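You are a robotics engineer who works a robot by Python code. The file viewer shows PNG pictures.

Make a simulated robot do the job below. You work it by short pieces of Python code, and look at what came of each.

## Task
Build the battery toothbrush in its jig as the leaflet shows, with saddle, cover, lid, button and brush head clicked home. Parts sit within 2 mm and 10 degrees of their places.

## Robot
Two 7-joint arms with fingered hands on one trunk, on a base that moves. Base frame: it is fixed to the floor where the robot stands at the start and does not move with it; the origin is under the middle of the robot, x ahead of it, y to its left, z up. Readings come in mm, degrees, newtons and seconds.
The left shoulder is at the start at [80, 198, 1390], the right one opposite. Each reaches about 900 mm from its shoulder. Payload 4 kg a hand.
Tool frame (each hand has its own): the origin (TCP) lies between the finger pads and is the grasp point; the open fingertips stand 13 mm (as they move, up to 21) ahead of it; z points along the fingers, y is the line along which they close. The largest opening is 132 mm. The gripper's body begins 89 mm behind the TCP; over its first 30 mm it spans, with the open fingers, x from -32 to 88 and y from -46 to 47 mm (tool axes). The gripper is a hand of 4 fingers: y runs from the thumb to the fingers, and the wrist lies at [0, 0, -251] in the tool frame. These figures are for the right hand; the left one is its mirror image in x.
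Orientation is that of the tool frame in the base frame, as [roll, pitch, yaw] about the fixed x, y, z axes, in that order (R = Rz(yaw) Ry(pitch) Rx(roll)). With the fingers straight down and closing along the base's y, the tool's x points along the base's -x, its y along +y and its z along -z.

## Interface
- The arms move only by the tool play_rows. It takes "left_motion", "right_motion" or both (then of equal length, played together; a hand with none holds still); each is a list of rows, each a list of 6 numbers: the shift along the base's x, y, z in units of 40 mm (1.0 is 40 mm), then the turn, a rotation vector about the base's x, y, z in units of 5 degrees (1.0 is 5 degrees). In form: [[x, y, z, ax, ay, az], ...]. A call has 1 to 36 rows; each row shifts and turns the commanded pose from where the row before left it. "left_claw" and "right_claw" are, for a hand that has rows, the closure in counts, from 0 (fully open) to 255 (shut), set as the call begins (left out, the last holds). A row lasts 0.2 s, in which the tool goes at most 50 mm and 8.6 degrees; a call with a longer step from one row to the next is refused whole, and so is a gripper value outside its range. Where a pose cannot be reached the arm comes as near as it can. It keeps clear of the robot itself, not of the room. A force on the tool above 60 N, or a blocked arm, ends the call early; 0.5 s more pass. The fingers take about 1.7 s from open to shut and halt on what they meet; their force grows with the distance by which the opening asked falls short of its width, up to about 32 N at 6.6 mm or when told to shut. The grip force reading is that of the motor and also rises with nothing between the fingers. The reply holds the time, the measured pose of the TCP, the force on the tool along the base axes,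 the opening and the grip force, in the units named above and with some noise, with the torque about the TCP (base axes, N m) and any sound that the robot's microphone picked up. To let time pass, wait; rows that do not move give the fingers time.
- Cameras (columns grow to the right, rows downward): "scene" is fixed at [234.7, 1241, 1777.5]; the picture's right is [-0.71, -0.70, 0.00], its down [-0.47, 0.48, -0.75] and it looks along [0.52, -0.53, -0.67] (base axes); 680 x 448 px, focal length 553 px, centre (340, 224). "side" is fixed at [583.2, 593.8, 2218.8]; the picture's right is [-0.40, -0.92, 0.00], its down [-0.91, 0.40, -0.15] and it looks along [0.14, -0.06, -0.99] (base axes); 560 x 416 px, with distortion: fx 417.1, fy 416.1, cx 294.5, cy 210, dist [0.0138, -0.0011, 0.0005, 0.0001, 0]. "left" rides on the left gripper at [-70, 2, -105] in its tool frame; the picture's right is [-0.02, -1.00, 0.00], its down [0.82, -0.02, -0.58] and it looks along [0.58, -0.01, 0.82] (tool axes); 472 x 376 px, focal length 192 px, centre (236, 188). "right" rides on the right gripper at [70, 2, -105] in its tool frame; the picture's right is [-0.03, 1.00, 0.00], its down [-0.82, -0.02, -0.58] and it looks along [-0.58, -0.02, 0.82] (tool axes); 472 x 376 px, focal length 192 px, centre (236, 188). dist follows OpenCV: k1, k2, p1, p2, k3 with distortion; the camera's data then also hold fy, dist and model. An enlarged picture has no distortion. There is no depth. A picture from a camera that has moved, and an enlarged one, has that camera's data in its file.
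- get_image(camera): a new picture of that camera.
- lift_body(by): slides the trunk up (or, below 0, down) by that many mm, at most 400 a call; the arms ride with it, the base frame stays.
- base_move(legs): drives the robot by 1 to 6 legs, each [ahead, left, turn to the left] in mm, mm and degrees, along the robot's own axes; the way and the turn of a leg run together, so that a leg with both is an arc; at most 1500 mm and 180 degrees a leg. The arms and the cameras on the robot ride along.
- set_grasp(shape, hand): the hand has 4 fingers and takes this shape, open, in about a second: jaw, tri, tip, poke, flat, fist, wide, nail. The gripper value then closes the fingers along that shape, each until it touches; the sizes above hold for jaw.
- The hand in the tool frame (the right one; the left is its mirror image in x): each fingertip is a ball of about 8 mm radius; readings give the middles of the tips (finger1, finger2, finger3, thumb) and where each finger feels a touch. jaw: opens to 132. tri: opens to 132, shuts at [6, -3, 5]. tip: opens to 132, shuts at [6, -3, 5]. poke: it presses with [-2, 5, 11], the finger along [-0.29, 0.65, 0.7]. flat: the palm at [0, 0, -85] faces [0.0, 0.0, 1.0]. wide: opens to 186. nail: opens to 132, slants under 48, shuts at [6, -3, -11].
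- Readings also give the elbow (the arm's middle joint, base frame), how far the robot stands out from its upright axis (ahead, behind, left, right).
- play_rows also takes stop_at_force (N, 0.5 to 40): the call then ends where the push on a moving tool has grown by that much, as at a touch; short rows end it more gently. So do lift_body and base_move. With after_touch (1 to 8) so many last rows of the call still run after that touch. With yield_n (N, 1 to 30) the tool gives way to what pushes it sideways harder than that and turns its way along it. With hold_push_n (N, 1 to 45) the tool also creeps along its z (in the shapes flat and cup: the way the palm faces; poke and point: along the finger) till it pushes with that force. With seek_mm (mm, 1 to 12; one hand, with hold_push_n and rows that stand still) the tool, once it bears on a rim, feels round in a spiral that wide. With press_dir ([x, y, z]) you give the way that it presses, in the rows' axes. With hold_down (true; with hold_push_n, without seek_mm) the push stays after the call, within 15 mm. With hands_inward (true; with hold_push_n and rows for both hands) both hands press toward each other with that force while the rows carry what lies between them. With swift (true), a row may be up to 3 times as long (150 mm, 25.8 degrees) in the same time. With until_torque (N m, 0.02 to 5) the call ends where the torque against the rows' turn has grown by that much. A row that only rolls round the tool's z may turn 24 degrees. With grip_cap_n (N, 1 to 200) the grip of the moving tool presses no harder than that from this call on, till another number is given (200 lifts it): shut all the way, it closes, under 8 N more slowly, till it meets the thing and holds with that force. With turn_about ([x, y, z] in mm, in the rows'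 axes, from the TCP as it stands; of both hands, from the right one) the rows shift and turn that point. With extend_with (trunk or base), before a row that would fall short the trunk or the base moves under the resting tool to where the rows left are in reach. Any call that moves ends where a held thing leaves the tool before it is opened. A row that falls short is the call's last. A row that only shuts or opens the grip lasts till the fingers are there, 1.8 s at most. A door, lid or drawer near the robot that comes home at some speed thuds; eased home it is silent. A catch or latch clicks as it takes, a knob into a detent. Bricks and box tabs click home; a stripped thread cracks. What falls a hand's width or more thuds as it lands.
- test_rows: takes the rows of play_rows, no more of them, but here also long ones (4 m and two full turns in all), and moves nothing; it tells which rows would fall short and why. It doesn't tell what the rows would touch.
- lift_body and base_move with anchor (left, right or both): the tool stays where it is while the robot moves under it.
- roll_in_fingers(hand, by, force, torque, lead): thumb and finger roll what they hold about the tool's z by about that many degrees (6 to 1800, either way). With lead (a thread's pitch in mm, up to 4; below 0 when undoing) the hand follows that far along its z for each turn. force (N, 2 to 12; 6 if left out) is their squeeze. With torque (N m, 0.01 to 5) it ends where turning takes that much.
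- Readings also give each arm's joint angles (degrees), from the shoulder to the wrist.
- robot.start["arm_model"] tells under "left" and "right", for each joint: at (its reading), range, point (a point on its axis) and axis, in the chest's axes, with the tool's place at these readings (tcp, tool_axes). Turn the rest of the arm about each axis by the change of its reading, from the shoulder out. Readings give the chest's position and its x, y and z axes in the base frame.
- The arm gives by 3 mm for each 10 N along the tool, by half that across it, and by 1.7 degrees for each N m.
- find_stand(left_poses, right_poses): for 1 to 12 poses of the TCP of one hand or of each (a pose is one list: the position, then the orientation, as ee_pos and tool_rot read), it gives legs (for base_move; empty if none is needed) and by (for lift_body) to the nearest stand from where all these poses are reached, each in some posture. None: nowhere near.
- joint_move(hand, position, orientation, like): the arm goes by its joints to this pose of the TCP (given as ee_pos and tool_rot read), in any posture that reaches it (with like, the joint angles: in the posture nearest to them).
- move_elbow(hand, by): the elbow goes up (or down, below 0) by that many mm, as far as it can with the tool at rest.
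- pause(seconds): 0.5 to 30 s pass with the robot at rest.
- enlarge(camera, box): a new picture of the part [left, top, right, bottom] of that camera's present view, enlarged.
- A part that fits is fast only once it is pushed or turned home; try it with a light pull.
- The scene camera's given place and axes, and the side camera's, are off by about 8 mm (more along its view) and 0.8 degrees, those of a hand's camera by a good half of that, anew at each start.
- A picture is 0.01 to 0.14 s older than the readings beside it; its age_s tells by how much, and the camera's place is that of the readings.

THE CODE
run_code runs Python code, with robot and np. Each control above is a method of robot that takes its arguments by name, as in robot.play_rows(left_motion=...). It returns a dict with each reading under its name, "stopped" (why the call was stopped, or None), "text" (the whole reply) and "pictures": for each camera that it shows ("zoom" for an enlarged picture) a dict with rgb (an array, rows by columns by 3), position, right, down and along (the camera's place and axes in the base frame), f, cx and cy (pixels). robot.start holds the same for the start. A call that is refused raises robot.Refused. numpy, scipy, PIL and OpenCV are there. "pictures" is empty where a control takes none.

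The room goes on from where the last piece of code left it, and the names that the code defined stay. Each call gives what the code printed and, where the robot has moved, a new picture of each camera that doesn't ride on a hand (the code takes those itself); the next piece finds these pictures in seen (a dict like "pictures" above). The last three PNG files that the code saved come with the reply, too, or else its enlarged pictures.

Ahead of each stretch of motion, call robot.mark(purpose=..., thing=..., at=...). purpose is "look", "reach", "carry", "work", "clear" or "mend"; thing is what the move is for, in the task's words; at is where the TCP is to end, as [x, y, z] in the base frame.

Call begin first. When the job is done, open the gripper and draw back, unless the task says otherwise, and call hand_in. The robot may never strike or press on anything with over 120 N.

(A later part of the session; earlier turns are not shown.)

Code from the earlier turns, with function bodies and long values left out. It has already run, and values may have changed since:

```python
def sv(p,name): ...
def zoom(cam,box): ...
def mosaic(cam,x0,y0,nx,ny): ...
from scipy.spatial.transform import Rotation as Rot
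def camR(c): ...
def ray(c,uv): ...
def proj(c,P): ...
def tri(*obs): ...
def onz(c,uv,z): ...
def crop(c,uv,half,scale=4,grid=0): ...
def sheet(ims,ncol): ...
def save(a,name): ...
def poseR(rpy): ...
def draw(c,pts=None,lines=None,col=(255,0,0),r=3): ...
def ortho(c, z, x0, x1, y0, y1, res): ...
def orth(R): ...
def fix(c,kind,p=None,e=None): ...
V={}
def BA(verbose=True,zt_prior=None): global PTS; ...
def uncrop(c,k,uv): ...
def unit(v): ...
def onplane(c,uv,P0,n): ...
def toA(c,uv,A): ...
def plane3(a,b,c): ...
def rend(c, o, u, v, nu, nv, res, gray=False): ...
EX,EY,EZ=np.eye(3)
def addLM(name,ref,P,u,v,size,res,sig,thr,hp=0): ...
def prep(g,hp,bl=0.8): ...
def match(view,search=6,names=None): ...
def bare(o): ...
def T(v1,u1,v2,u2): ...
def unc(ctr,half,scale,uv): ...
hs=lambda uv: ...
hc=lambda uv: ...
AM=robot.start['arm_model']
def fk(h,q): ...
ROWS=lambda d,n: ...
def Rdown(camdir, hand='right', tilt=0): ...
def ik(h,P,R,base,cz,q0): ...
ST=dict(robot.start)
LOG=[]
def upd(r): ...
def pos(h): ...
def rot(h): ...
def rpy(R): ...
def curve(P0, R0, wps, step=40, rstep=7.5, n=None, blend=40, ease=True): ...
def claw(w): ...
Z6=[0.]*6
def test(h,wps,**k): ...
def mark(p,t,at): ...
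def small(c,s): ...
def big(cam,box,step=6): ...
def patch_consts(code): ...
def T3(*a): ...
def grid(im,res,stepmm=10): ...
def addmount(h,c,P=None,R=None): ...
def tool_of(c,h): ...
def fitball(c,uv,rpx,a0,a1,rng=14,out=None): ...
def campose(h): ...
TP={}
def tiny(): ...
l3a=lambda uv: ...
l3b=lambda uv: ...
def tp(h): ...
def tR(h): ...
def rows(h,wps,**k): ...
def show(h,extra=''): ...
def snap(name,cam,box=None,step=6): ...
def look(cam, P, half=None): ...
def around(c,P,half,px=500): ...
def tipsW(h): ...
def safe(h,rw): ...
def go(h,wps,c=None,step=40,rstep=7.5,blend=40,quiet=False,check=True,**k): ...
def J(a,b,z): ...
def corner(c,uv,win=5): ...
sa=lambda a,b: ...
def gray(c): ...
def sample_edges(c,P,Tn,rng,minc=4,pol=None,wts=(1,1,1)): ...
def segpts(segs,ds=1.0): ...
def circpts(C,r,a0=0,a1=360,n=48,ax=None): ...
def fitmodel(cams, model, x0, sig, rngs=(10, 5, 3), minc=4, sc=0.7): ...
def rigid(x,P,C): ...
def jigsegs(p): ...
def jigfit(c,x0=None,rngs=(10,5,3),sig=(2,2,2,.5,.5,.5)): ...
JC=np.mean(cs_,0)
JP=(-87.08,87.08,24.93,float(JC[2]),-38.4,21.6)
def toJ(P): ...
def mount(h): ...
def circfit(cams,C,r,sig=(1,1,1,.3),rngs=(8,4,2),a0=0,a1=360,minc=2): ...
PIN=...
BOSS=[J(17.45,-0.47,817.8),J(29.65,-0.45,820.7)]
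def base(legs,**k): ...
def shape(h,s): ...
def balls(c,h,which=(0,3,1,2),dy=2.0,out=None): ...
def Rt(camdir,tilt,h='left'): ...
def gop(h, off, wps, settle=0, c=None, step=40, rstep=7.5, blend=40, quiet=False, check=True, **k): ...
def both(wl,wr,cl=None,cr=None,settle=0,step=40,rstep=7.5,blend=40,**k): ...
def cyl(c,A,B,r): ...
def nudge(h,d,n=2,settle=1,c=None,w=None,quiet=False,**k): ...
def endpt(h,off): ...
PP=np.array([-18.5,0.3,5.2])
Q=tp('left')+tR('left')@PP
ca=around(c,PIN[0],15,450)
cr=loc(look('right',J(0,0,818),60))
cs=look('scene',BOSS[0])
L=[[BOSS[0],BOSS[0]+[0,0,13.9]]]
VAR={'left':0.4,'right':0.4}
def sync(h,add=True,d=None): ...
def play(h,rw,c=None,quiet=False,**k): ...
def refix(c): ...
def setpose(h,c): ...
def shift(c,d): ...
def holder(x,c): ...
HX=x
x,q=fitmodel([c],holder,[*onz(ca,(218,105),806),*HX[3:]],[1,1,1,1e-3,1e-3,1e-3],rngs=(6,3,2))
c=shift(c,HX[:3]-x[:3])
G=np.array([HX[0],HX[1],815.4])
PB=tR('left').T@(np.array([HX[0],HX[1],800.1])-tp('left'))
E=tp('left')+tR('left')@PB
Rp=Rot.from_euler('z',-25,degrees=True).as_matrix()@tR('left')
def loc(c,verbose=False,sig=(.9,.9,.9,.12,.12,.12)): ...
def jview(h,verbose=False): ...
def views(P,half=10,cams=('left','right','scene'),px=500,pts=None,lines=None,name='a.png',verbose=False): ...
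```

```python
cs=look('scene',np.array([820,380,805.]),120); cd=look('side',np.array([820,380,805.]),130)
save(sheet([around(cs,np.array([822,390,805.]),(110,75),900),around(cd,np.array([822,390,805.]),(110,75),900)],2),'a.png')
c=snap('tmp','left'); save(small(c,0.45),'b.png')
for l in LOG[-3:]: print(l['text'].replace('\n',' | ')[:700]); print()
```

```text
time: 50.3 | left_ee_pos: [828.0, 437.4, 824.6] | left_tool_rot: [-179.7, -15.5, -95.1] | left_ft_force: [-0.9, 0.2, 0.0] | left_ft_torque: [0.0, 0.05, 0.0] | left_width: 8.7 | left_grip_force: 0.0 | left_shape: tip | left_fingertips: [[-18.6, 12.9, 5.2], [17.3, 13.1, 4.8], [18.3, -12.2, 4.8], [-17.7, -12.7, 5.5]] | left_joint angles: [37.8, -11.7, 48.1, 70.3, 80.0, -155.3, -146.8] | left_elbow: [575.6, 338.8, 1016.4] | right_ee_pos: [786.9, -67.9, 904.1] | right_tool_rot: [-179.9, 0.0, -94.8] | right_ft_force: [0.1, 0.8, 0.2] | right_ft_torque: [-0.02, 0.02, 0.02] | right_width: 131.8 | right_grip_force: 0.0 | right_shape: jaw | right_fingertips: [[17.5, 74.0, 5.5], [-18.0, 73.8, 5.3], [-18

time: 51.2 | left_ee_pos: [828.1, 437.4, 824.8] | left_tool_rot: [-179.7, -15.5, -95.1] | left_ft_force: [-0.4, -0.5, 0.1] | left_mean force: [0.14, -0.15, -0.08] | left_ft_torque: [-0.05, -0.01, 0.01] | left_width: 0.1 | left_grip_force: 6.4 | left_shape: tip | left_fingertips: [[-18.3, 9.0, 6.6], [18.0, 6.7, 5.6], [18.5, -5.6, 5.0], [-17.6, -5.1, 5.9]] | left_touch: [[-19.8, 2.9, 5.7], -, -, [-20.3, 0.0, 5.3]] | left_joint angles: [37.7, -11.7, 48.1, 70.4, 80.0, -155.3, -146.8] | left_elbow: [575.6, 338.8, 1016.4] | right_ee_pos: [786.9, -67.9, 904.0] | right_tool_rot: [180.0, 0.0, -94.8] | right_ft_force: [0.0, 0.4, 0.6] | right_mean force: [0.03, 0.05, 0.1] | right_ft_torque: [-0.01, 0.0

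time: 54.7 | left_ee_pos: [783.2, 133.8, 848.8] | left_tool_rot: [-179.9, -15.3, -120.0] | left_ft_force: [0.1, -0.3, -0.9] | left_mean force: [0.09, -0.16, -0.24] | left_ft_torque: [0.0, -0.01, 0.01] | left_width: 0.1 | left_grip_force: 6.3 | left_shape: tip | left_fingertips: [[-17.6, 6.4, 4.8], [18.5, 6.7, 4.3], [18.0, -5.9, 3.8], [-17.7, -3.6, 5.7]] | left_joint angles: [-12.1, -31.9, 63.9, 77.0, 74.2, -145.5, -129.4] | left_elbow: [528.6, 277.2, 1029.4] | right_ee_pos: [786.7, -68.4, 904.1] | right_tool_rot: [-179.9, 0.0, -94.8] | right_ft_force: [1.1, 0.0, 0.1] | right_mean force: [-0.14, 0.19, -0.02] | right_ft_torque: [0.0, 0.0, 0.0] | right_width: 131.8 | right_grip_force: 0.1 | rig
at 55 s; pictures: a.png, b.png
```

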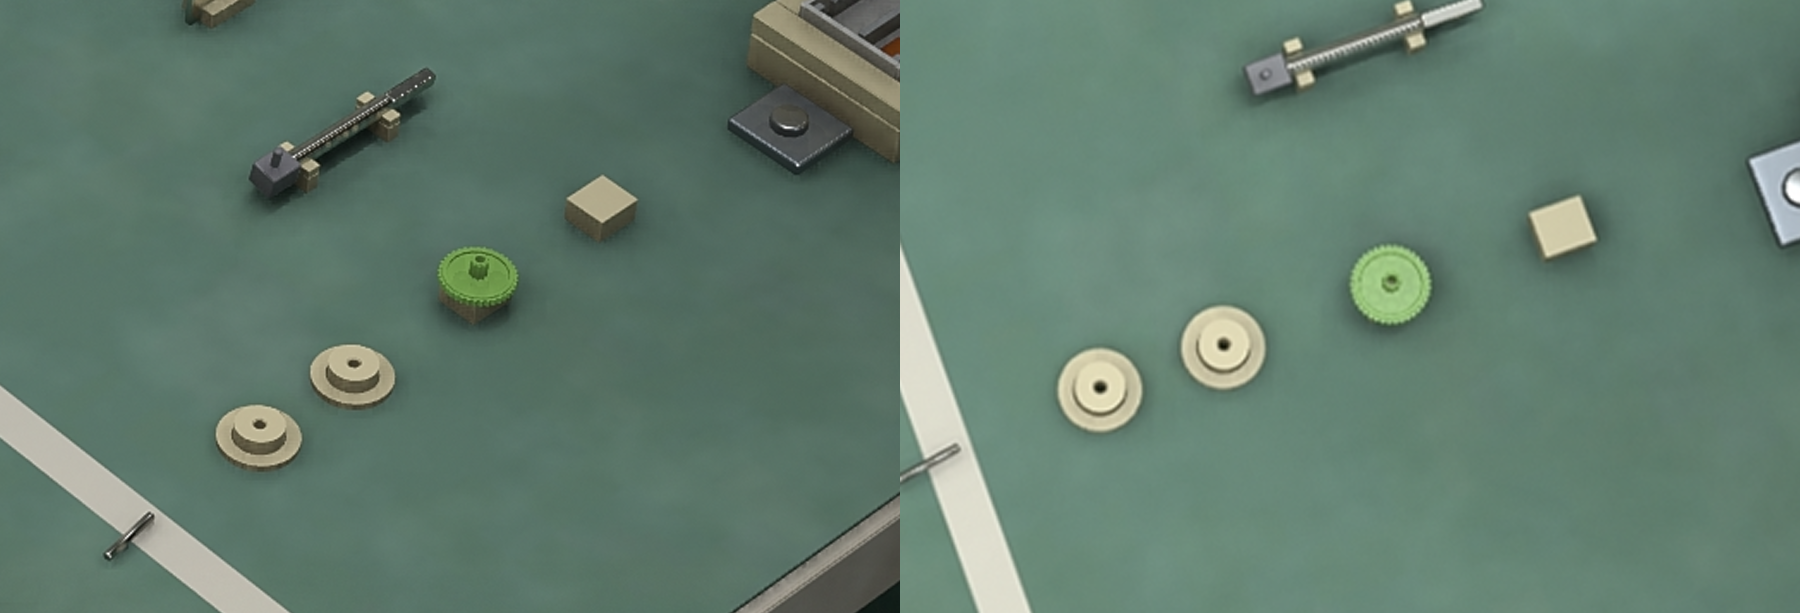

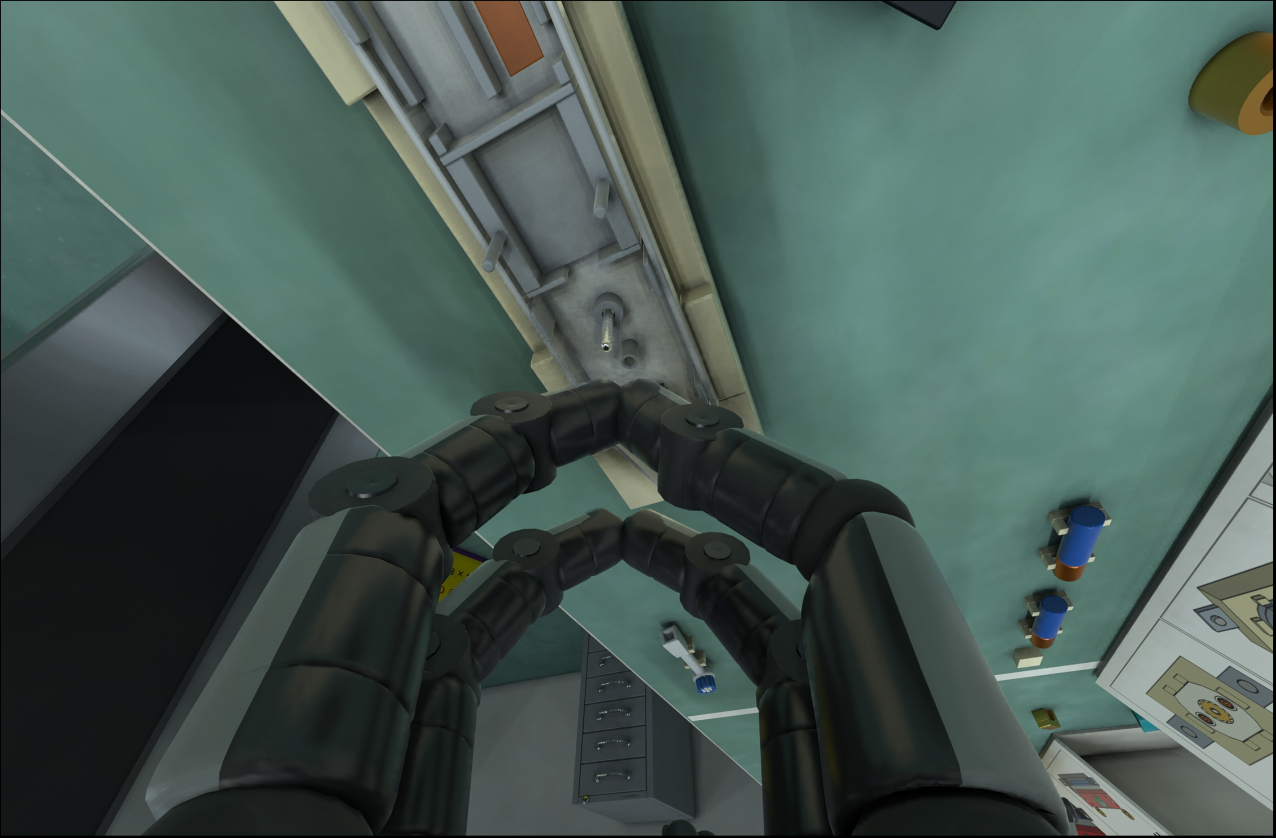

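```python
sync('left',False); sync('right',False)
ca=around(cs,np.array([822,390,805.]),(110,75),900)
e0=onz(ca,(109,555),801.15); e1=onz(ca,(151,517),801.15); print(e0,e1,np.linalg.norm(e0-e1))
pc=(e0+e1)/2
def pinmodel(x,c):
    d=np.array([np.cos(np.radians(x[2])),np.sin(np.radians(x[2])),0]); C=np.array([x[0],x[1],801.15]); n=unit(np.cross(d,C-c['position']))
    return segpts([(C-7*d+1.15*n,C+7*d+1.15*n),(C-7*d-1.15*n,C+7*d-1.15*n)],0.7)
pang=np.degrees(np.arctan2(*(e0-e1)[[1,0]])); print(pang)
mark('mend','pin 2',pc+[0,0,30])
Rn=Rdown(pang,'left')
go('left',[(tp('left')+[0,0,35],None),(pc+[0,0,70]-Rn@[-18,0,0],Rn)],step=36,blend=25)
shape('left','nail')
go('left',[(pc+[0,0,22]-Rn@[-18,0,0],Rn)],step=7,c=claw(13))
r=upd(robot.pause(seconds=0.6)); sync('left',d=np.zeros(3)); show('left'); print(ST['left_fingertips'])
c=look('left',tp('left'),45); cs2=look('scene',tp('left'),60); cr=look('right',tp('left'))
save(sheet([draw(around(c,tp('left')-[0,0,0],42,700),[e0,e1]),around(cs2,tp('left'),50,700)],2),'a.png')
```

```text
[828.39 508.54 801.15] [829.5  492.32 801.15] 16.25929023817437
93.92477331637063
l t 57.8 P [830.01 482.15 871.9 ] rpy [179.91  -0.34 -86.27] F [0.0, 0.8, -0.1] T [-0.02, 0.0, -0.01] w 0.1 g 6.6 stop: None 
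nail [[-17.9, 67.2, 8.1], [17.4, 68.1, 8.7], [17.9, -70.6, 7.2], [-18.4, -69.4, 6.6]] 121.2 None
l t 61.2 P [830.34 483.21 822.97] rpy [-179.97    0.46  -85.79] F [0.0, 0.4, -0.7] T [0.01, 0.0, -0.01] w 18.3 g 0.1 stop: None 
l t 61.8 P [830.33 483.45 822.95] rpy [-179.96    0.49  -85.8 ] F [0.6, -0.5, -0.1] T [0.0, 0.0, 0.0] w 13.3 g 0.0 stop: None 
   > left_mean force: [0.13, 0.03, -0.1]
[[-17.8, 11.4, -11.6], [18.0, 12.6, -11.8], [18.2, -12.2, -11.9], [-18.5, -14.7, -11.7]]
at 62 s; pictures: scene, side, a.png
```

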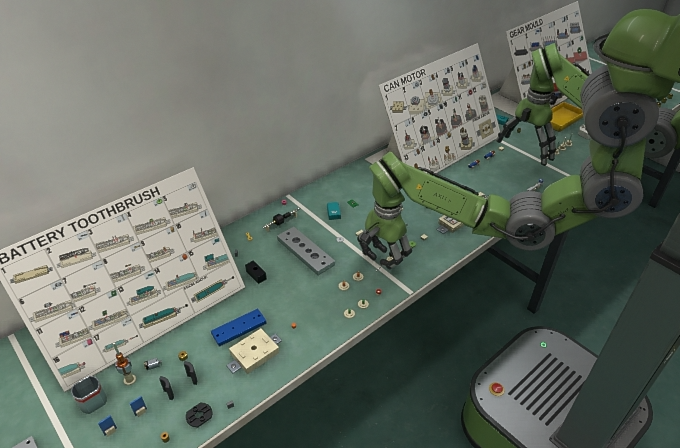

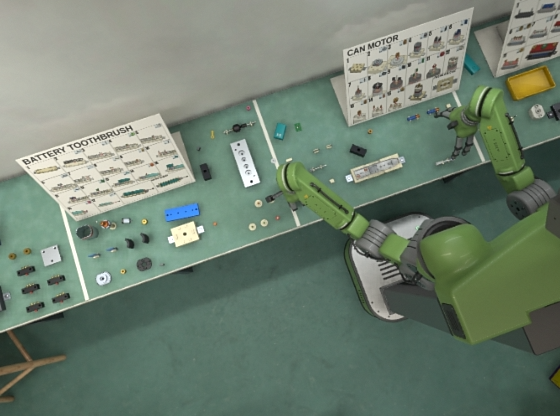

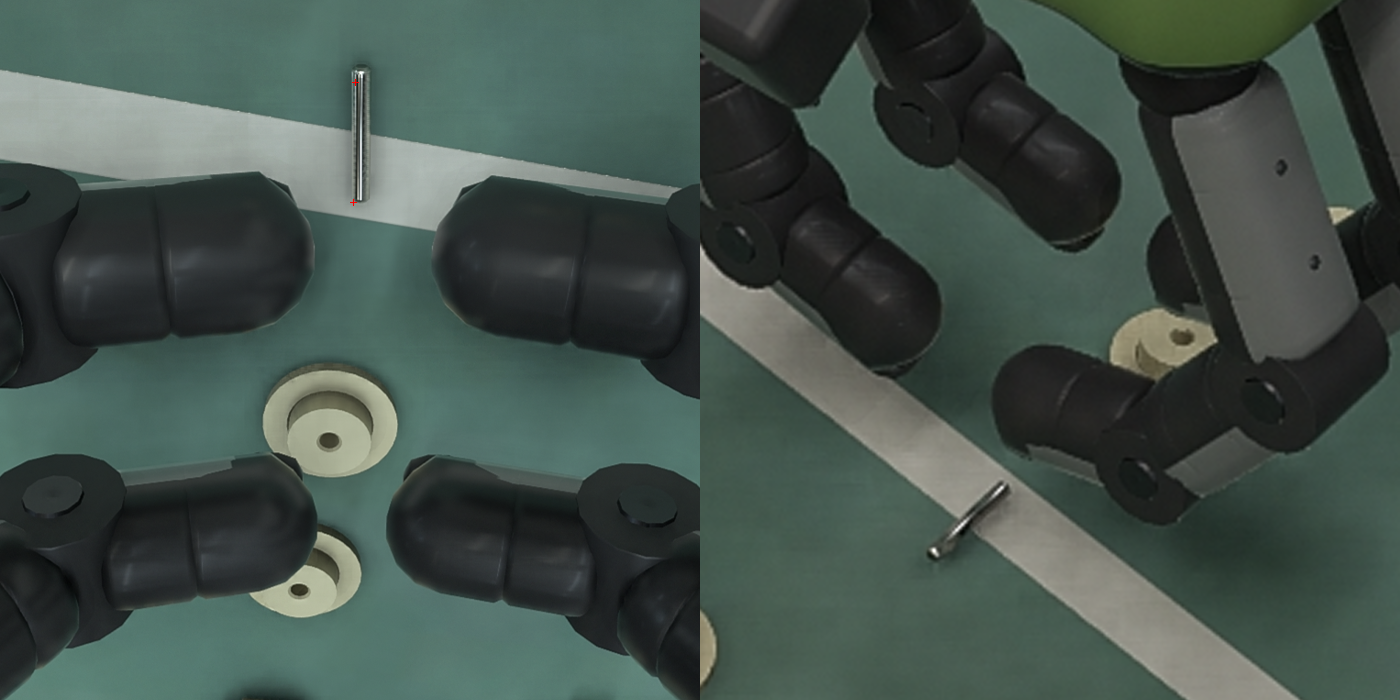

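```python
ql=np.array(ST['left_joint angles']); print(ql,ST['robot x, y, heading'],ST['chest position'])
HA=np.array([HX[0],HX[1],813.]); PN=np.array([18,0,-3.])
def ikp(h,P,R,base,cz,q0,tries=6):
    best=None; rs=np.random.RandomState(0); rg=np.array(AM[h]['range'])
    for i in range(tries):
        qq=q0 if i==0 else np.r_[q0[:4],rs.uniform(rg[4:,0],rg[4:,1])]
        q,e,zz=ik(h,P,R,base,cz,qq); sc=e*100+np.abs(q-q0).sum()
        if best is None or sc<best[0]: best=(sc,q,e,zz)
    return best[1:]
for bs,cz in [((403,97,-4.5),1287),((300,97,-4.5),1287),((250,150,-4.5),1200),((200,200,-4.5),1200),((200,200,-4.5),1100)]:
    print(bs,cz)
    for cd,tl in [(94,-70),(60,-70),(30,-82),(10,-82),(-5,-82)]:
        R=Rt(cd,tl); q,e,zz=ikp('left',HA-R@PN,R,bs,cz,ql,4); print('  ',cd,tl,q.round(0),round(e,1),zz[2:6].round(0))
st=robot.start; Rr=poseR(st['right_tool_rot']); pr=np.array(st['right_ee_pos'])
def boxl(lo,hi):
    import itertools
    C=np.array(list(itertools.product(*zip(lo,hi))),float); return [[C[i],C[j]] for i in range(8) for j in range(i) if (C[i]!=C[j]).sum()==1]
L=[[pr+Rr@p for p in l] for l in boxl((-65,-14,-165),(-38,14,-128))+boxl((-32,-46,-119),(32,47,-89))]
save(sheet([draw(around(V[v],pr+[0,0,120],130,600),lines=L) for v in ('SA','CA')],2),'a.png')
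```

```text
[  35.   -13.4   46.4   76.1   53.5 -139.9 -152.5] [403.1, 96.6, -4.5] [403.7, 97.9, 1293.7]
(403, 97, -4.5) 1287
   94 -70 [  -5.  -13.   31.   67.  -24. -127. -126.] 0.0 [1124.  976.  932.  915.]
   60 -70 [  -3.  -36.   30.   90.  -48.  -80. -160.] 0.0 [1152.  981.  935.  915.]
   30 -82 [  25.  -36.    6.  104. -129.  -15. -132.] 0.1 [1152.  989.  926.  865.]
   10 -82 [ 59. -39.  19.  94. 109. -51.  -2.] 0.0 [1156.  986.  924.  865.]
   -5 -82 [ 70. -34.  27.  82. 110. -81.  11.] 0.0 [1148.  977.  918.  865.]
(300, 97, -4.5) 1287
   94 -70 [  -3.   13.   20.   47.  -27. -120. -126.] 0.0 [1124. 1003.  951.  915.]
   60 -70 [  -1.  -17.   29.   75.  -48.  -78. -163.] 0.0 [1127.  970.  928.  915.]
   30 -82 [  16.  -23.   11.   91.  -93.  -22. -163.] 0.0 [1132.  961.  906.  865.]
   10 -82 [ 37. -23.  11.  90. 103. -26.  -4.] 0.0 [1132.  960.  906.  865.]
   -5 -82 [ 49. -21.  21.  78. 105. -57.   6.] 0.0 [1131.  963.  908.  865.]
(250, 150, -4.5) 1200
   94 -70 [  -8.   22.   23.   45.  -19. -134. -124.] 0.0 [1045.  951.  915.  915.]
   60 -70 [  -8.  -11.   35.   75.  -39.  -93. -168.] 0.0 [1035.  898.  879.  915.]
   30 -82 [   3.  -46.   67.   62.  -77.  -37. -170.] 0.0 [1083.  939.  891.  865.]
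   10 -82 [ 21. -39.  45.  82.  44. -11.  51.] 0.0 [1069.  907.  869.  865.]
   -5 -82 [ 34. -26.  28.  91.  82. -42.  28.] 0.0 [1049.  883.  853.  865.]
(200, 200, -4.5) 1200
   94 -70 [ -12.   51.    1.   26.  -17. -131. -112.] 0.0 [1094. 1018.  961.  915.]
   60 -70 [ -13.    3.   31.   62.  -39.  -97. -161.] 0.0 [1033.  915.  890.  915.]
   30 -82 [  -6.  -31.   60.   56.  -71.  -47. -170.] 0.0 [1056.  926.  882.  865.]
   10 -82 [  9. -22.  27.  89. -22. -15. 120.] 0.0 [1045.  880.  851.  865.]
   -5 -82 [ 21. -21.  27.  87.  68. -28.  36.] 0.0 [1043.  880.  851.  865.]
(200, 200, -4.5) 1100
   94 -70 [ -12.   38.   20.   39.  -13. -146. -122.] 0.0 [969. 912. 889. 915.]
   60 -70 [ -13.   -3.   51.   61.  -35. -103. -170.] 0.0 [933. 848. 847. 915.]
   30 -82 [ -6. -43.  82.  57.  96.  49. -31.] 0.0 [977. 870. 844. 865.]
   10 -82 [  9. -30.  45.  94.  -5. -32. 110.] 0.0 [955. 802. 799. 865.]
   -5 -82 [ 21. -30.  47.  90.  51. -39.  61.] 0.0 [955. 806. 801. 865.]
at 62 s; pictures: a.png
```

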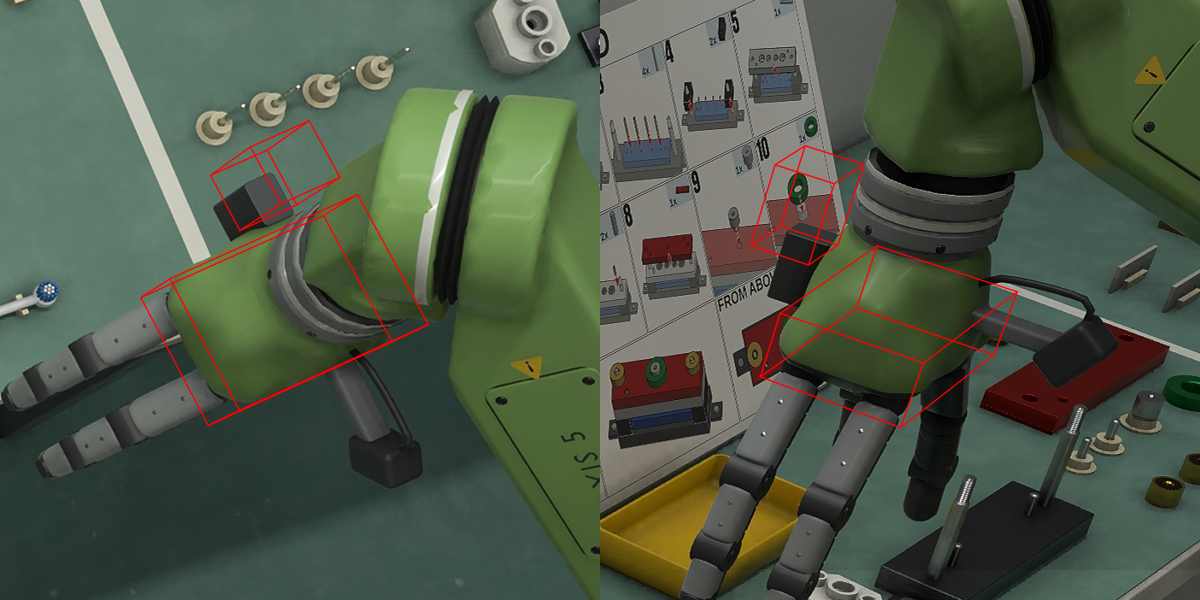

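```python
c=refix(look('left',pc,30))
ca=around(c,pc,14,500)
x,q=fitmodel([c,look('scene',pc)],pinmodel,[829.0,501.6,93.9],[1,1e-3,3],rngs=(8,4,2)); print(x,q); PINX=x
C0=np.array([830,520,802.])
def rendxy(c,C,nu,nv,res,g=10): return grid(rend(c,np.array(C,float),-EY,EX,nu,nv,res),res,g)
save(sheet([rendxy(V['SA'],C0,901,701,0.2),rendxy(c,[829,501.5,801.15],501,701,0.05,2)],2),'a.png')
x,q=fitmodel([V['SA'],V['CA'],V['L8']],holder,[849,556,805.8,8.5,12.5,4],[3,3,.5,1,1,.3],rngs=(16,8,3,2)); print(x,q)
```

```text
Traceback (most recent call last):
  File "code52", line 4, in <module>
    x,q=fitmodel([c,look('scene',pc)],pinmodel,[829.0,501.6,93.9],[1,1e-3,3],rngs=(8,4,2)); print(x,q); PINX=x
        ~~~~~~~~^^^^^^^^^^^^^^^^^^^^^^^^^^^^^^^^^^^^^^^^^^^^^^^^^^^^^^^^^^^^^^^^^^^^^^^^^^
  File "code30", line 43, in fitmodel
    x=least_squares(res,x,x_scale=sig).x
      ~~~~~~~~~~~~~^^^^^^^^^^^^^^^^^^^
  File "code30", line 40, in res
    e=((proj(c,model(xx,c)[0])-q)*n).sum(1)[ok]; s=sc*max(1,rng/3)
        ~~~~~~~~~~~~~~~~~~~~~~^~
ValueError: operands could not be broadcast together with shapes (38,2) (40,2)
at 62 s; pictures: 1128_zoom.png, 1129_zoom.png, 1131_zoom.png
```

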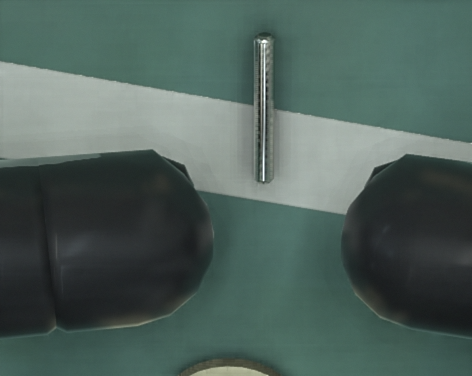

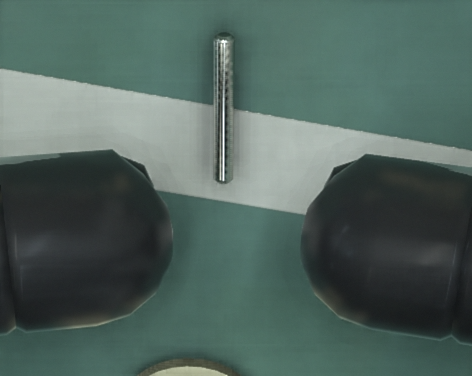

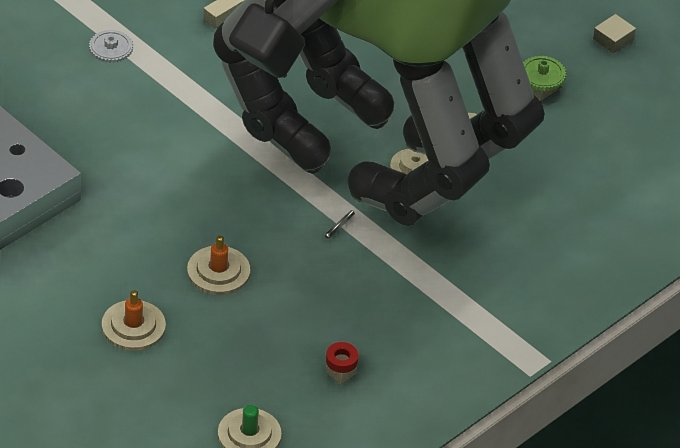

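```python
def segpts(segs,ds=1.0,n=None):
    P=[];Tn=[]
    for a,b in segs:
        a=np.array(a,float);b=np.array(b,float);L=np.linalg.norm(b-a);m=n or max(3,int(L/ds+0.137))
        t=((np.arange(m)+.5)/m)[:,None]; P.append(a+t*(b-a));Tn.append(np.repeat([(b-a)/L],m,0))
    return np.vstack(P),np.vstack(Tn)
x,q=fitmodel([c,look('scene',pc)],pinmodel,[829.0,501.6,93.9],[1,1e-3,3],rngs=(8,4,2)); print(x,q); PINX=x
C0=np.array([830,520,802.])
def rendxy(c,C,nu,nv,res,g=10): return grid(rend(c,np.array(C,float),-EY,EX,nu,nv,res),res,g)
save(sheet([rendxy(V['SA'],C0,801,601,0.2),rendxy(c,[829,501.5,801.15],501,601,0.05,2)],2),'a.png')
x,q=fitmodel([V['SA'],V['CA'],V['L8']],holder,[849,556,805.8,8.5,12.5,4],[3,3,.5,1,1,.3],rngs=(16,8,3,2)); print(x,q)
```

```text
[829.53 501.6   92.27] (57, 0.82, 0.59)
[849.33 555.77 805.44   8.07  11.34   4.05] (96, 0.74, 0.64)
at 62 s; pictures: a.png
```

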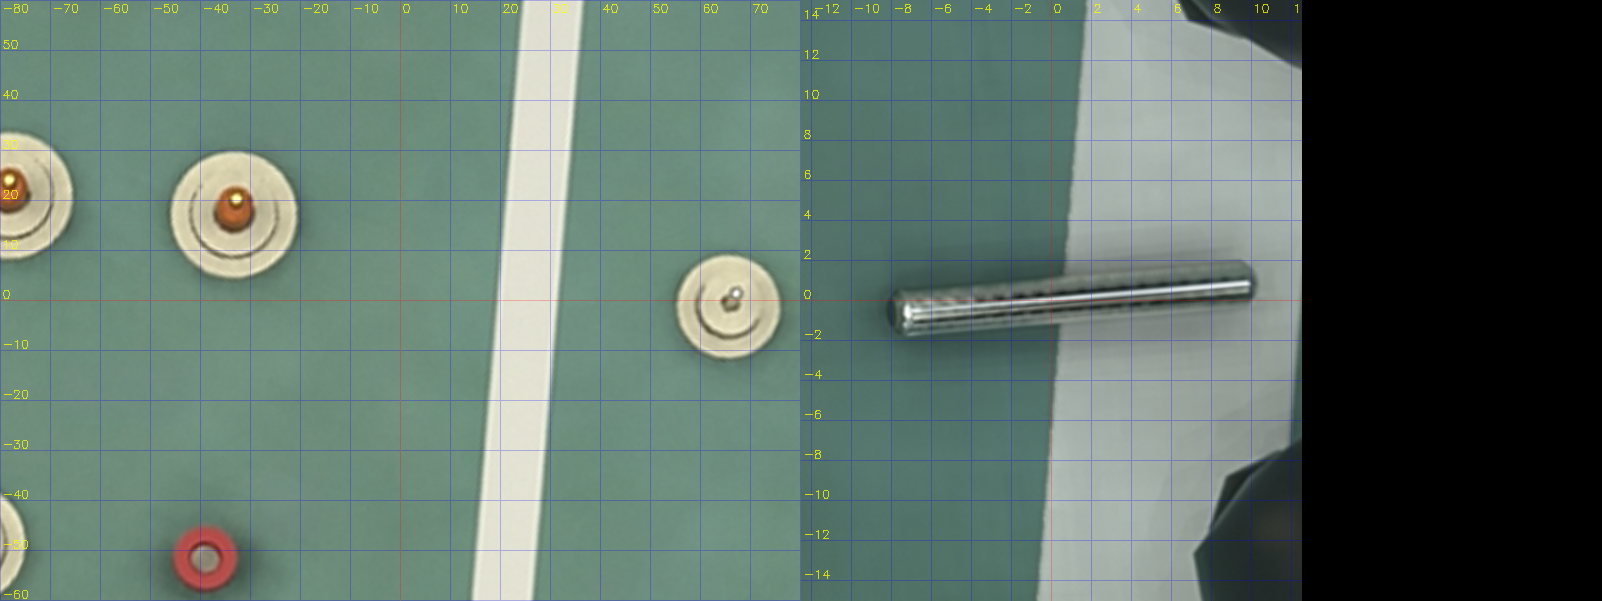

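```python
PN=np.array([17.9,0.1,-2.8]); Rn=Rdown(80,'left')
G=np.array([829.0,502.0,800.])
mark('mend','pin 2',G-Rn@PN)
gop('left',PN,[(G+[0,0,24],Rn),(G+[0,0,3],Rn)],step=14,blend=5,settle=1)
c=refix(look('left',G+[0,18,0],45)); cs2=look('scene',G+[0,18,0],50)
save(sheet([draw(around(c,G+[0,18,5],42,700),[G]),around(cs2,G+[0,18,5],50,700)],2),'a.png')
```

```text
l t 63.4 P [832.25 519.7  799.82] rpy [ 179.86   -0.39 -100.05] F [0.0, 0.5, -0.4] T [-0.02, 0.02, 0.06] w 12.3 g 0.1 stop: None pt [829.04 502.11 802.74]
at 63 s; pictures: scene, side, a.png
```

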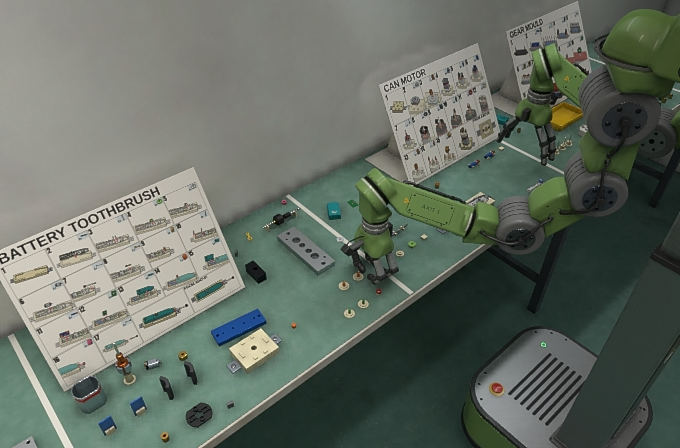

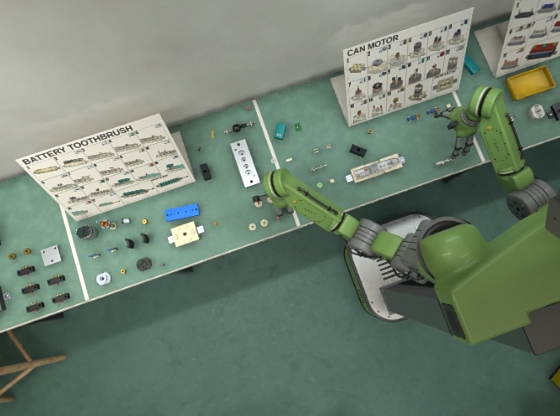

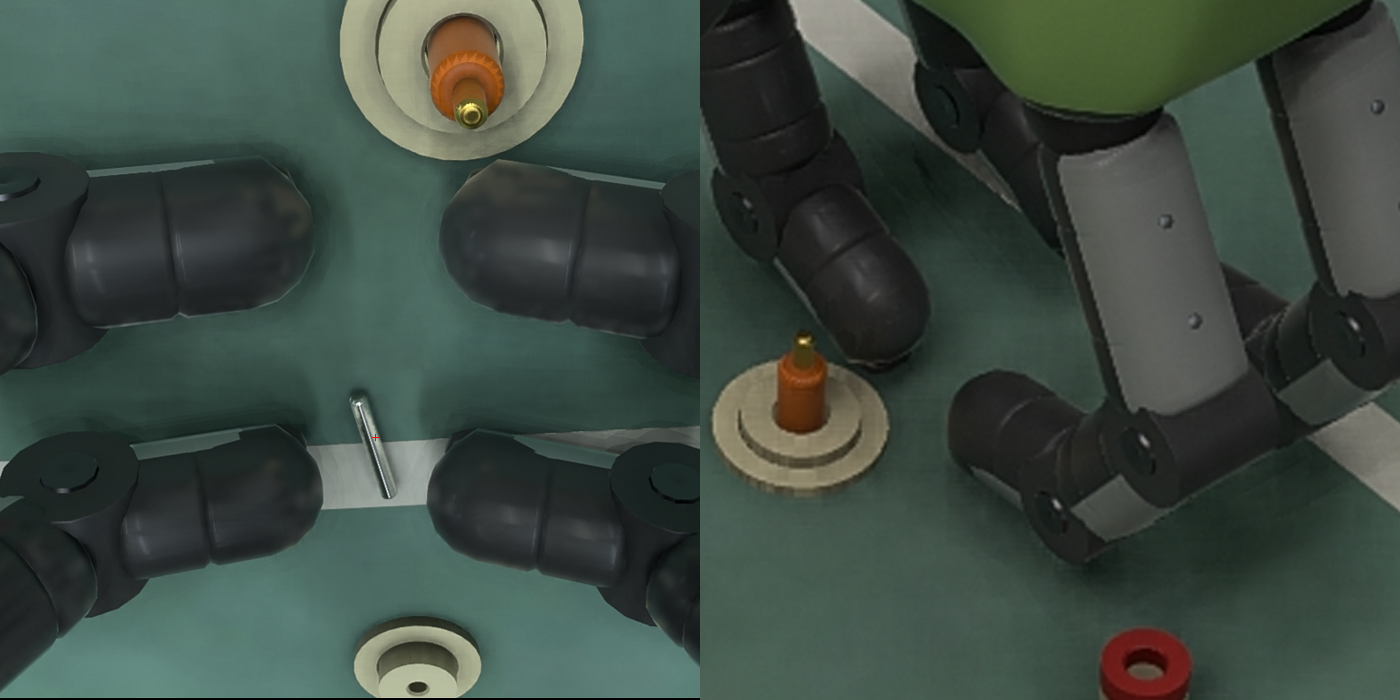

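```python
play('left',[Z6]*4,hold_push_n=3); print(ST['left_fingertips'])
play('left',[Z6]*4,c=255,grip_cap_n=5,hold_push_n=3); print(ST['left_fingertips'])
NG=dict(tp=tp('left'),tR=tR('left'))
nudge('left',(0,0,24),3,0); print(ST['left_fingertips'])
Q=tp('left')+tR('left')@PN
c=refix(look('left',Q,22)); cs2=look('scene',Q); cr=look('right',Q)
save(sheet([draw(around(c,Q,20,600),[Q]),draw(around(cs2,Q,35,600),[Q]),draw(around(cr,Q,35,600),[Q])],3),'a.png')
```

```text
l t 64.4 P [832.96 519.68 797.15] rpy [ 179.93   -0.22 -100.06] F [-0.2, 1.2, 1.6] T [0.06, -0.01, 0.0] w 12.5 g 0.0 stop: None 
   > left_mean force: [0.02, 0.2, 0.39]
   > left_touch: [[-18.0, 15.0, -2.9], [18.2, 13.4, -2.8], -, [-18.0, -13.9, -3.1]]
[[-18.1, 15.1, -10.6], [18.1, 14.0, -10.8], [17.2, -13.8, -11.0], [-18.4, -13.4, -11.6]]
l t 65.7 P [832.81 520.18 797.24] rpy [ 179.94   -0.26 -100.05] F [-0.4, -0.7, 3.9] T [-0.07, 0.02, -0.01] w 0.0 g 4.9 stop: None 
   > left_mean force: [-0.29, -0.4, 3.64]
   > left_touch: [-, [17.8, 1.5, -4.0], [19.2, -3.1, -4.4], -]
[[-18.8, 5.6, -10.7], [17.7, 5.7, -11.3], [18.0, -5.8, -11.3], [-18.0, -5.3, -10.4]]
l t 67.7 P [833.08 518.82 820.26] rpy [ 179.85   -0.31 -100.02] F [1.0, -1.1, -0.7] T [-0.02, -0.02, -0.01] w 0.0 g 4.7 stop: None 
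   > left_touch: [-, [17.5, -0.4, -4.4], [18.1, -1.1, -4.5], -]
[[-18.8, 5.6, -10.7], [17.7, 5.7, -11.3], [18.2, -6.2, -10.4], [-18.0, -5.3, -10.4]]
at 68 s; pictures: scene, side, a.png
```

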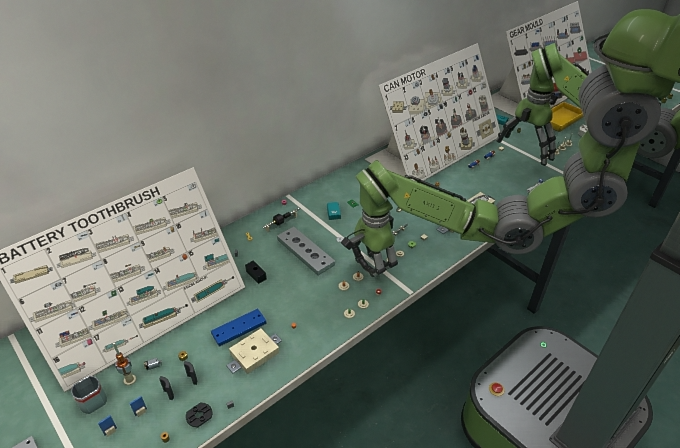

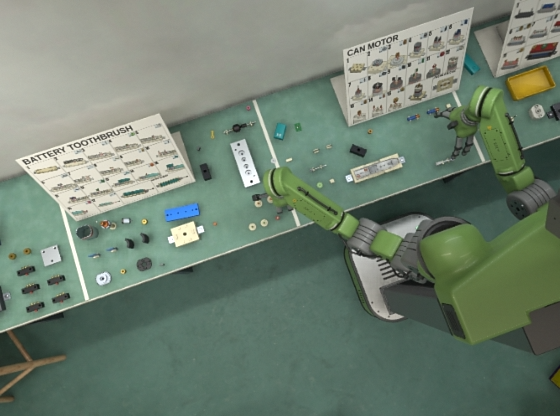

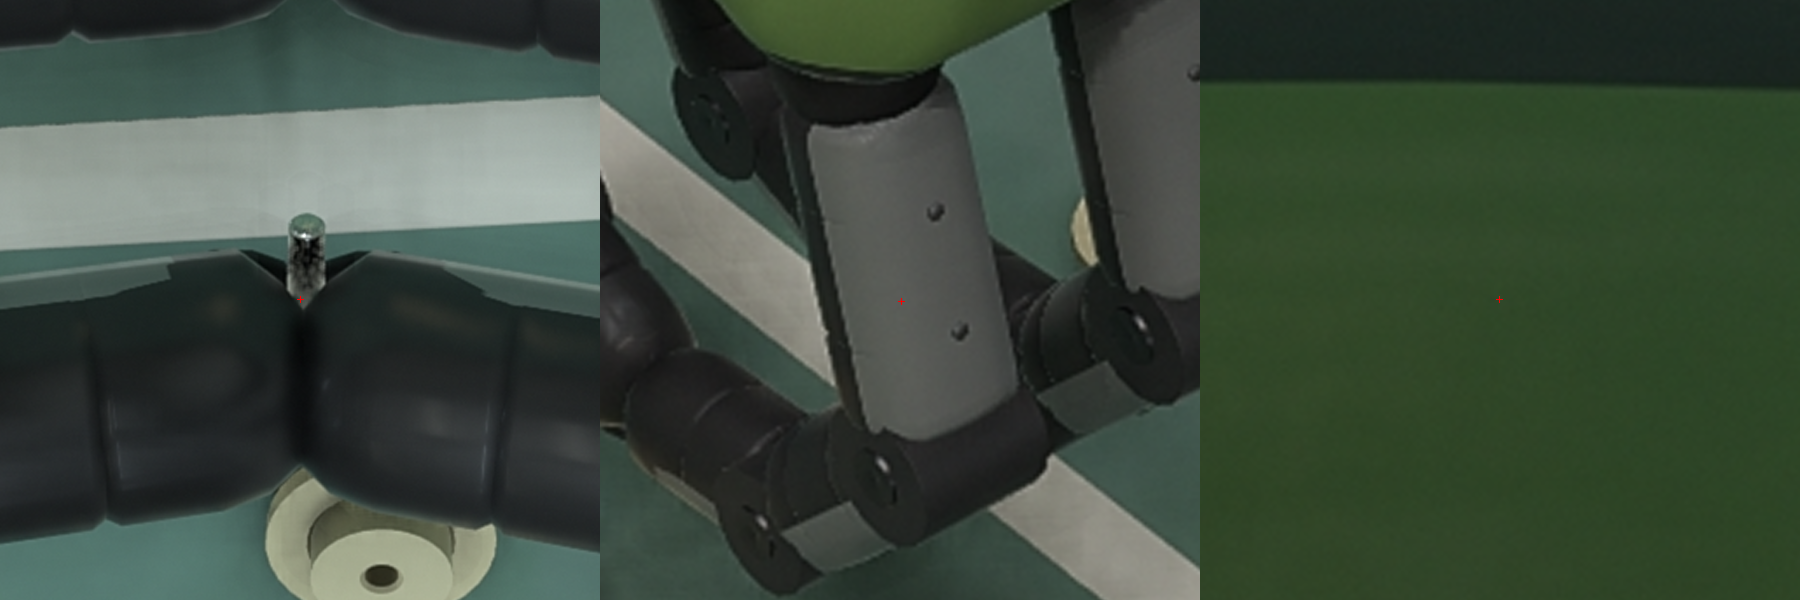

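```python
ca=around(c,Q,20,600)
rear=onplane(ca,(307,226),tp('left')+tR('left')@[0,0,-4.2],tR('left')[:,2]); rear=tR('left').T@(rear-tp('left')); print(rear)
PT=rear+[18,0.25,0]; MOUTH=np.array([HX[0],HX[1],805.8])
Rv=Rt(66,-73)
mark('mend','pin 2',MOUTH-Rv@PT)
gop('left',PT,[(MOUTH+[0,10,30],Rt(70,-55)),(MOUTH+[0,0,22],Rv),(MOUTH+[0,0,5],Rv)],step=14,rstep=6,blend=10,settle=2)
print(ST['left_joint angles'],ST['left_elbow'])
E=tp('left')+tR('left')@PT; E0=tp('left')+tR('left')@rear
c=refix(look('left',MOUTH,30)); cs2=look('scene',E); cd=look('side',E)
save(sheet([draw(around(c,MOUTH,28,560),[E,E0,MOUTH]),draw(around(cs2,E+[0,0,4],22,560),[E,E0,MOUTH]),draw(around(cd,E,30,560),[E,E0,MOUTH])],3),'a.png')
```

```text
[10.53 -0.27 -4.2 ]
NOT IN REACH: left hand would fall short: row 5, 6, 7, 8, 9, 10, 11, 12, 13, 14, 15 (row 5: joint 7 at its end (1 is at the shoulder); short by 3.0 mm and 5.0 degrees; another posture of the arm reaches the last pose; with extend_with the robot looks for a place from which the rows are in reach)
Traceback (most recent call last):
  File "code56", line 7, in <module>
    gop('left',PT,[(MOUTH+[0,10,30],Rt(70,-55)),(MOUTH+[0,0,22],Rv),(MOUTH+[0,0,5],Rv)],step=14,rstep=6,blend=10,settle=2)
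    ~~~^^^^^^^^^^^^^^^^^^^^^^^^^^^^^^^^^^^^^^^^^^^^^^^^^^^^^^^^^^^^^^^^^^^^^^^^^^^^^^^^^^^^^^^^^^^^^^^^^^^^^^^^^^^^^^^^^^^
  File "code38", line 10, in gop
    if check and not safe(h,rw): raise RuntimeError('out of reach')
                                 ^^^^^^^^^^^^^^^^^^^^^^^^^^^^^^^^^^
RuntimeError: out of reach
at 68 s; pictures: scene, side
```

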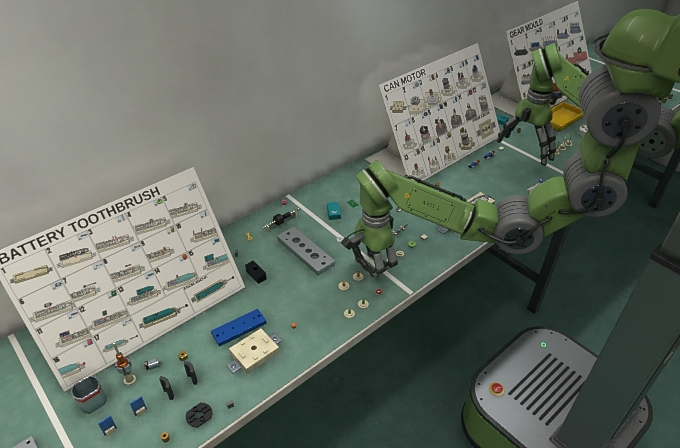

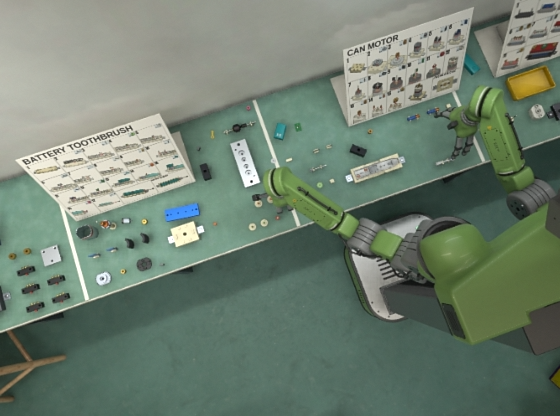

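```python
done=False
for cd1,cd2 in [(90,68),(95,72),(100,76),(102,80)]:
    Rv=Rt(cd2,-73)
    wps=[(MOUTH+[0,30,28],Rt(cd1,-25)),(MOUTH+[0,10,32],Rt(cd1-5,-55)),(MOUTH+[0,0,22],Rv),(MOUTH+[0,0,5],Rv)]
    rw=rows('left',[(P-R@PT,R) for P,R in wps],step=14,rstep=6,blend=10)
    if safe('left',rw):
        print(cd1,cd2,len(rw),'wrist',MOUTH-Rv@PT+Rv@[0,0,-251]); done=True; break
if done:
    gop('left',PT,wps,step=14,rstep=6,blend=10,settle=2,check=False)
    print(ST['left_joint angles'],ST['left_elbow'])
    E=tp('left')+tR('left')@PT; E0=tp('left')+tR('left')@rear
    c=refix(look('left',MOUTH,30)); cs2=look('scene',E); cd=look('side',E)
    save(sheet([draw(around(c,MOUTH,28,560),[E,E0,MOUTH]),draw(around(cs2,E+[0,0,4],22,560),[E,E0,MOUTH]),draw(around(cd,E,30,560),[E,E0,MOUTH])],3),'a.png')
```

```text
90 68 17 wrist [744.12 243.35 905.24]
l t 71.6 P [833.27 465.64 836.45] rpy [-179.96   72.91 -112.17] F [0.4, -0.4, -0.2] T [0.02, 0.01, -0.01] w 0.0 g 5.1 stop: None pt [828.61 454.15 810.41]
   > left_mean force: [0.01, -0.06, -0.29]
   > left_touch: [-, -, [18.1, 0.2, -4.6], -]
[-5.7, -23.0, 14.3, 94.9, -45.7, -92.8, -152.1] [443.1, 297.4, 965.5]
at 72 s; pictures: scene, side, a.png
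```

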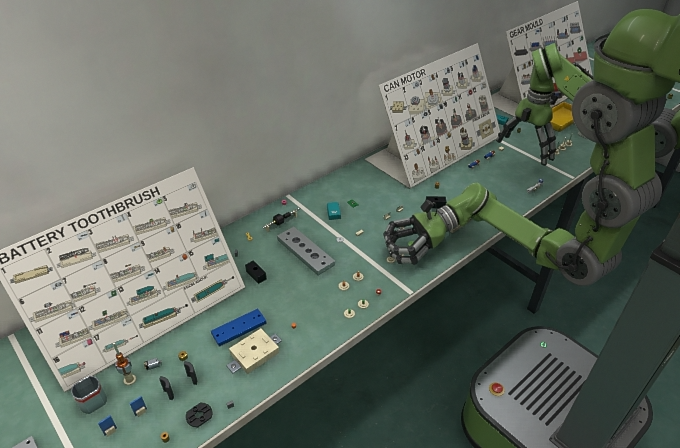

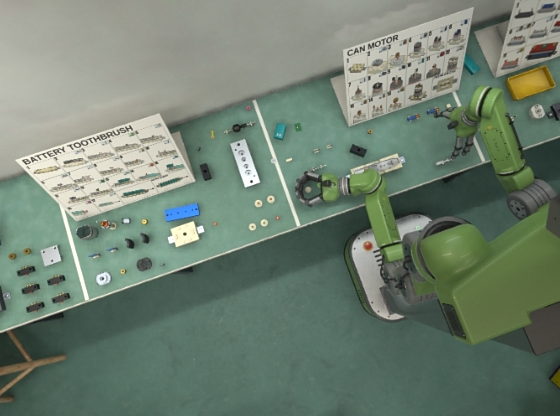

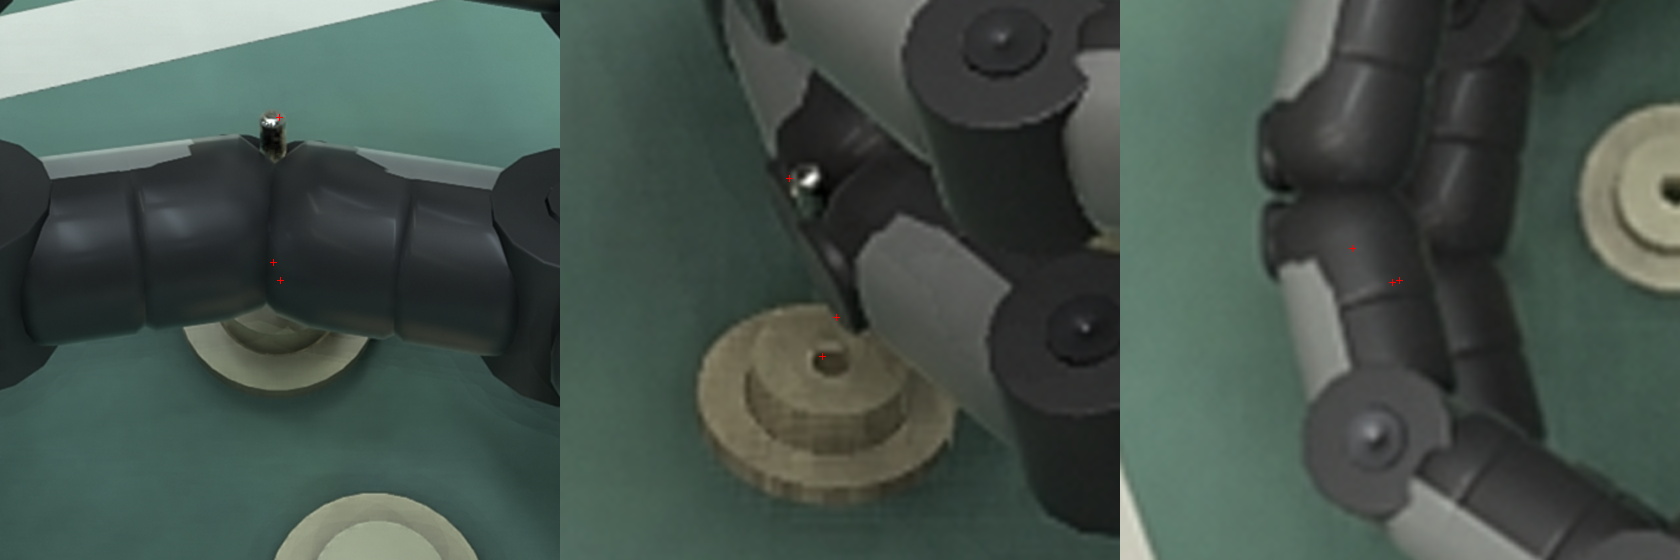

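```python
def hmodel(x,c): return holder([x[0],x[1],805.83,*HX[3:]],c)
xa,q=fitmodel([cs2],hmodel,HX[:2],[1,1],rngs=(8,4,2)); print('A',xa,q,HX[:2])
xb,q=fitmodel([cd],hmodel,[826.7,422.5],[1,1],rngs=(8,4,2)); print('B',xb,q)
xb0,q=fitmodel([V['SA']],hmodel,[826.7,422.5],[1,1],rngs=(8,4,2)); print('B at start (side)',xb0,q)
xb1,q=fitmodel([V['CA']],hmodel,[826.7,422.5],[1,1],rngs=(8,4,2)); print('B at start (scene)',xb1,q)
xa1,q=fitmodel([V['CA']],hmodel,HX[:2],[1,1],rngs=(8,4,2)); print('A at start (scene)',xa1,q)
xb=xb+(xb1-xb0)
c=refix(look('left',MOUTH-[0,15,0],42))
def two(x,c):
    a=hmodel(xa,c); b=hmodel(xb,c); P=np.vstack([a[0],b[0]]); Tn=np.vstack([a[1],b[1]])
    # bottom rims too
    e=[circpts([*p,800.0],HX[4]) for p in (xa,xb)]
    return P+x[:3],Tn
x,q=fitmodel([c],two,np.zeros(3),[1,1,1],rngs=(12,6,3,2)); print(x,q)
c2=shift(c,-x)
Pm,_=two(np.zeros(3),c2)
ca=around(c2,MOUTH-[0,15,0],40,800)
top_h=around(refix(look('left',MOUTH,30)),MOUTH,28,560); top_h=shift(top_h,-x)
top,e=tri((top_h,(273,120)),(around(cs2,E+[0,0,4],22,560),(246,180))); print('top',top,e,c2['tR'].T@(top-c2['tp']),rear)
g=around(cs2,E+[0,0,4],14,800); g['rgb']=np.clip(255*(g['rgb']/140.)**0.8,0,255).astype(np.uint8)
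A_=c2['tp']+c2['tR']@PT; B_=c2['tp']+c2['tR']@rear
save(sheet([draw(ca,Pm,r=1),draw(g,lines=cyl(g,A_,B_,1.15))],2),'a.png'); print(A_,xa)
```

```text
A [828.67 454.34] (72, 0.97, 0.07) [829.42 454.44]
B [826.21 422.45] (96, 1.0, 0.11)
B at start (side) [826.13 422.44] (89, 1.0, 0.11)
B at start (scene) [826.04 422.39] (85, 0.99, 0.1)
A at start (scene) [828.71 454.29] (85, 0.98, 0.08)
[ 0.69  0.83 -0.94] (121, 0.97, 0.12)
top [829.66 458.42 827.87] [0.07, 0.07] [11.15  0.29 -3.9 ] [10.53 -0.27 -4.2 ]
[827.91 453.32 811.35] [828.67 454.34]
at 72 s; pictures: a.png
```

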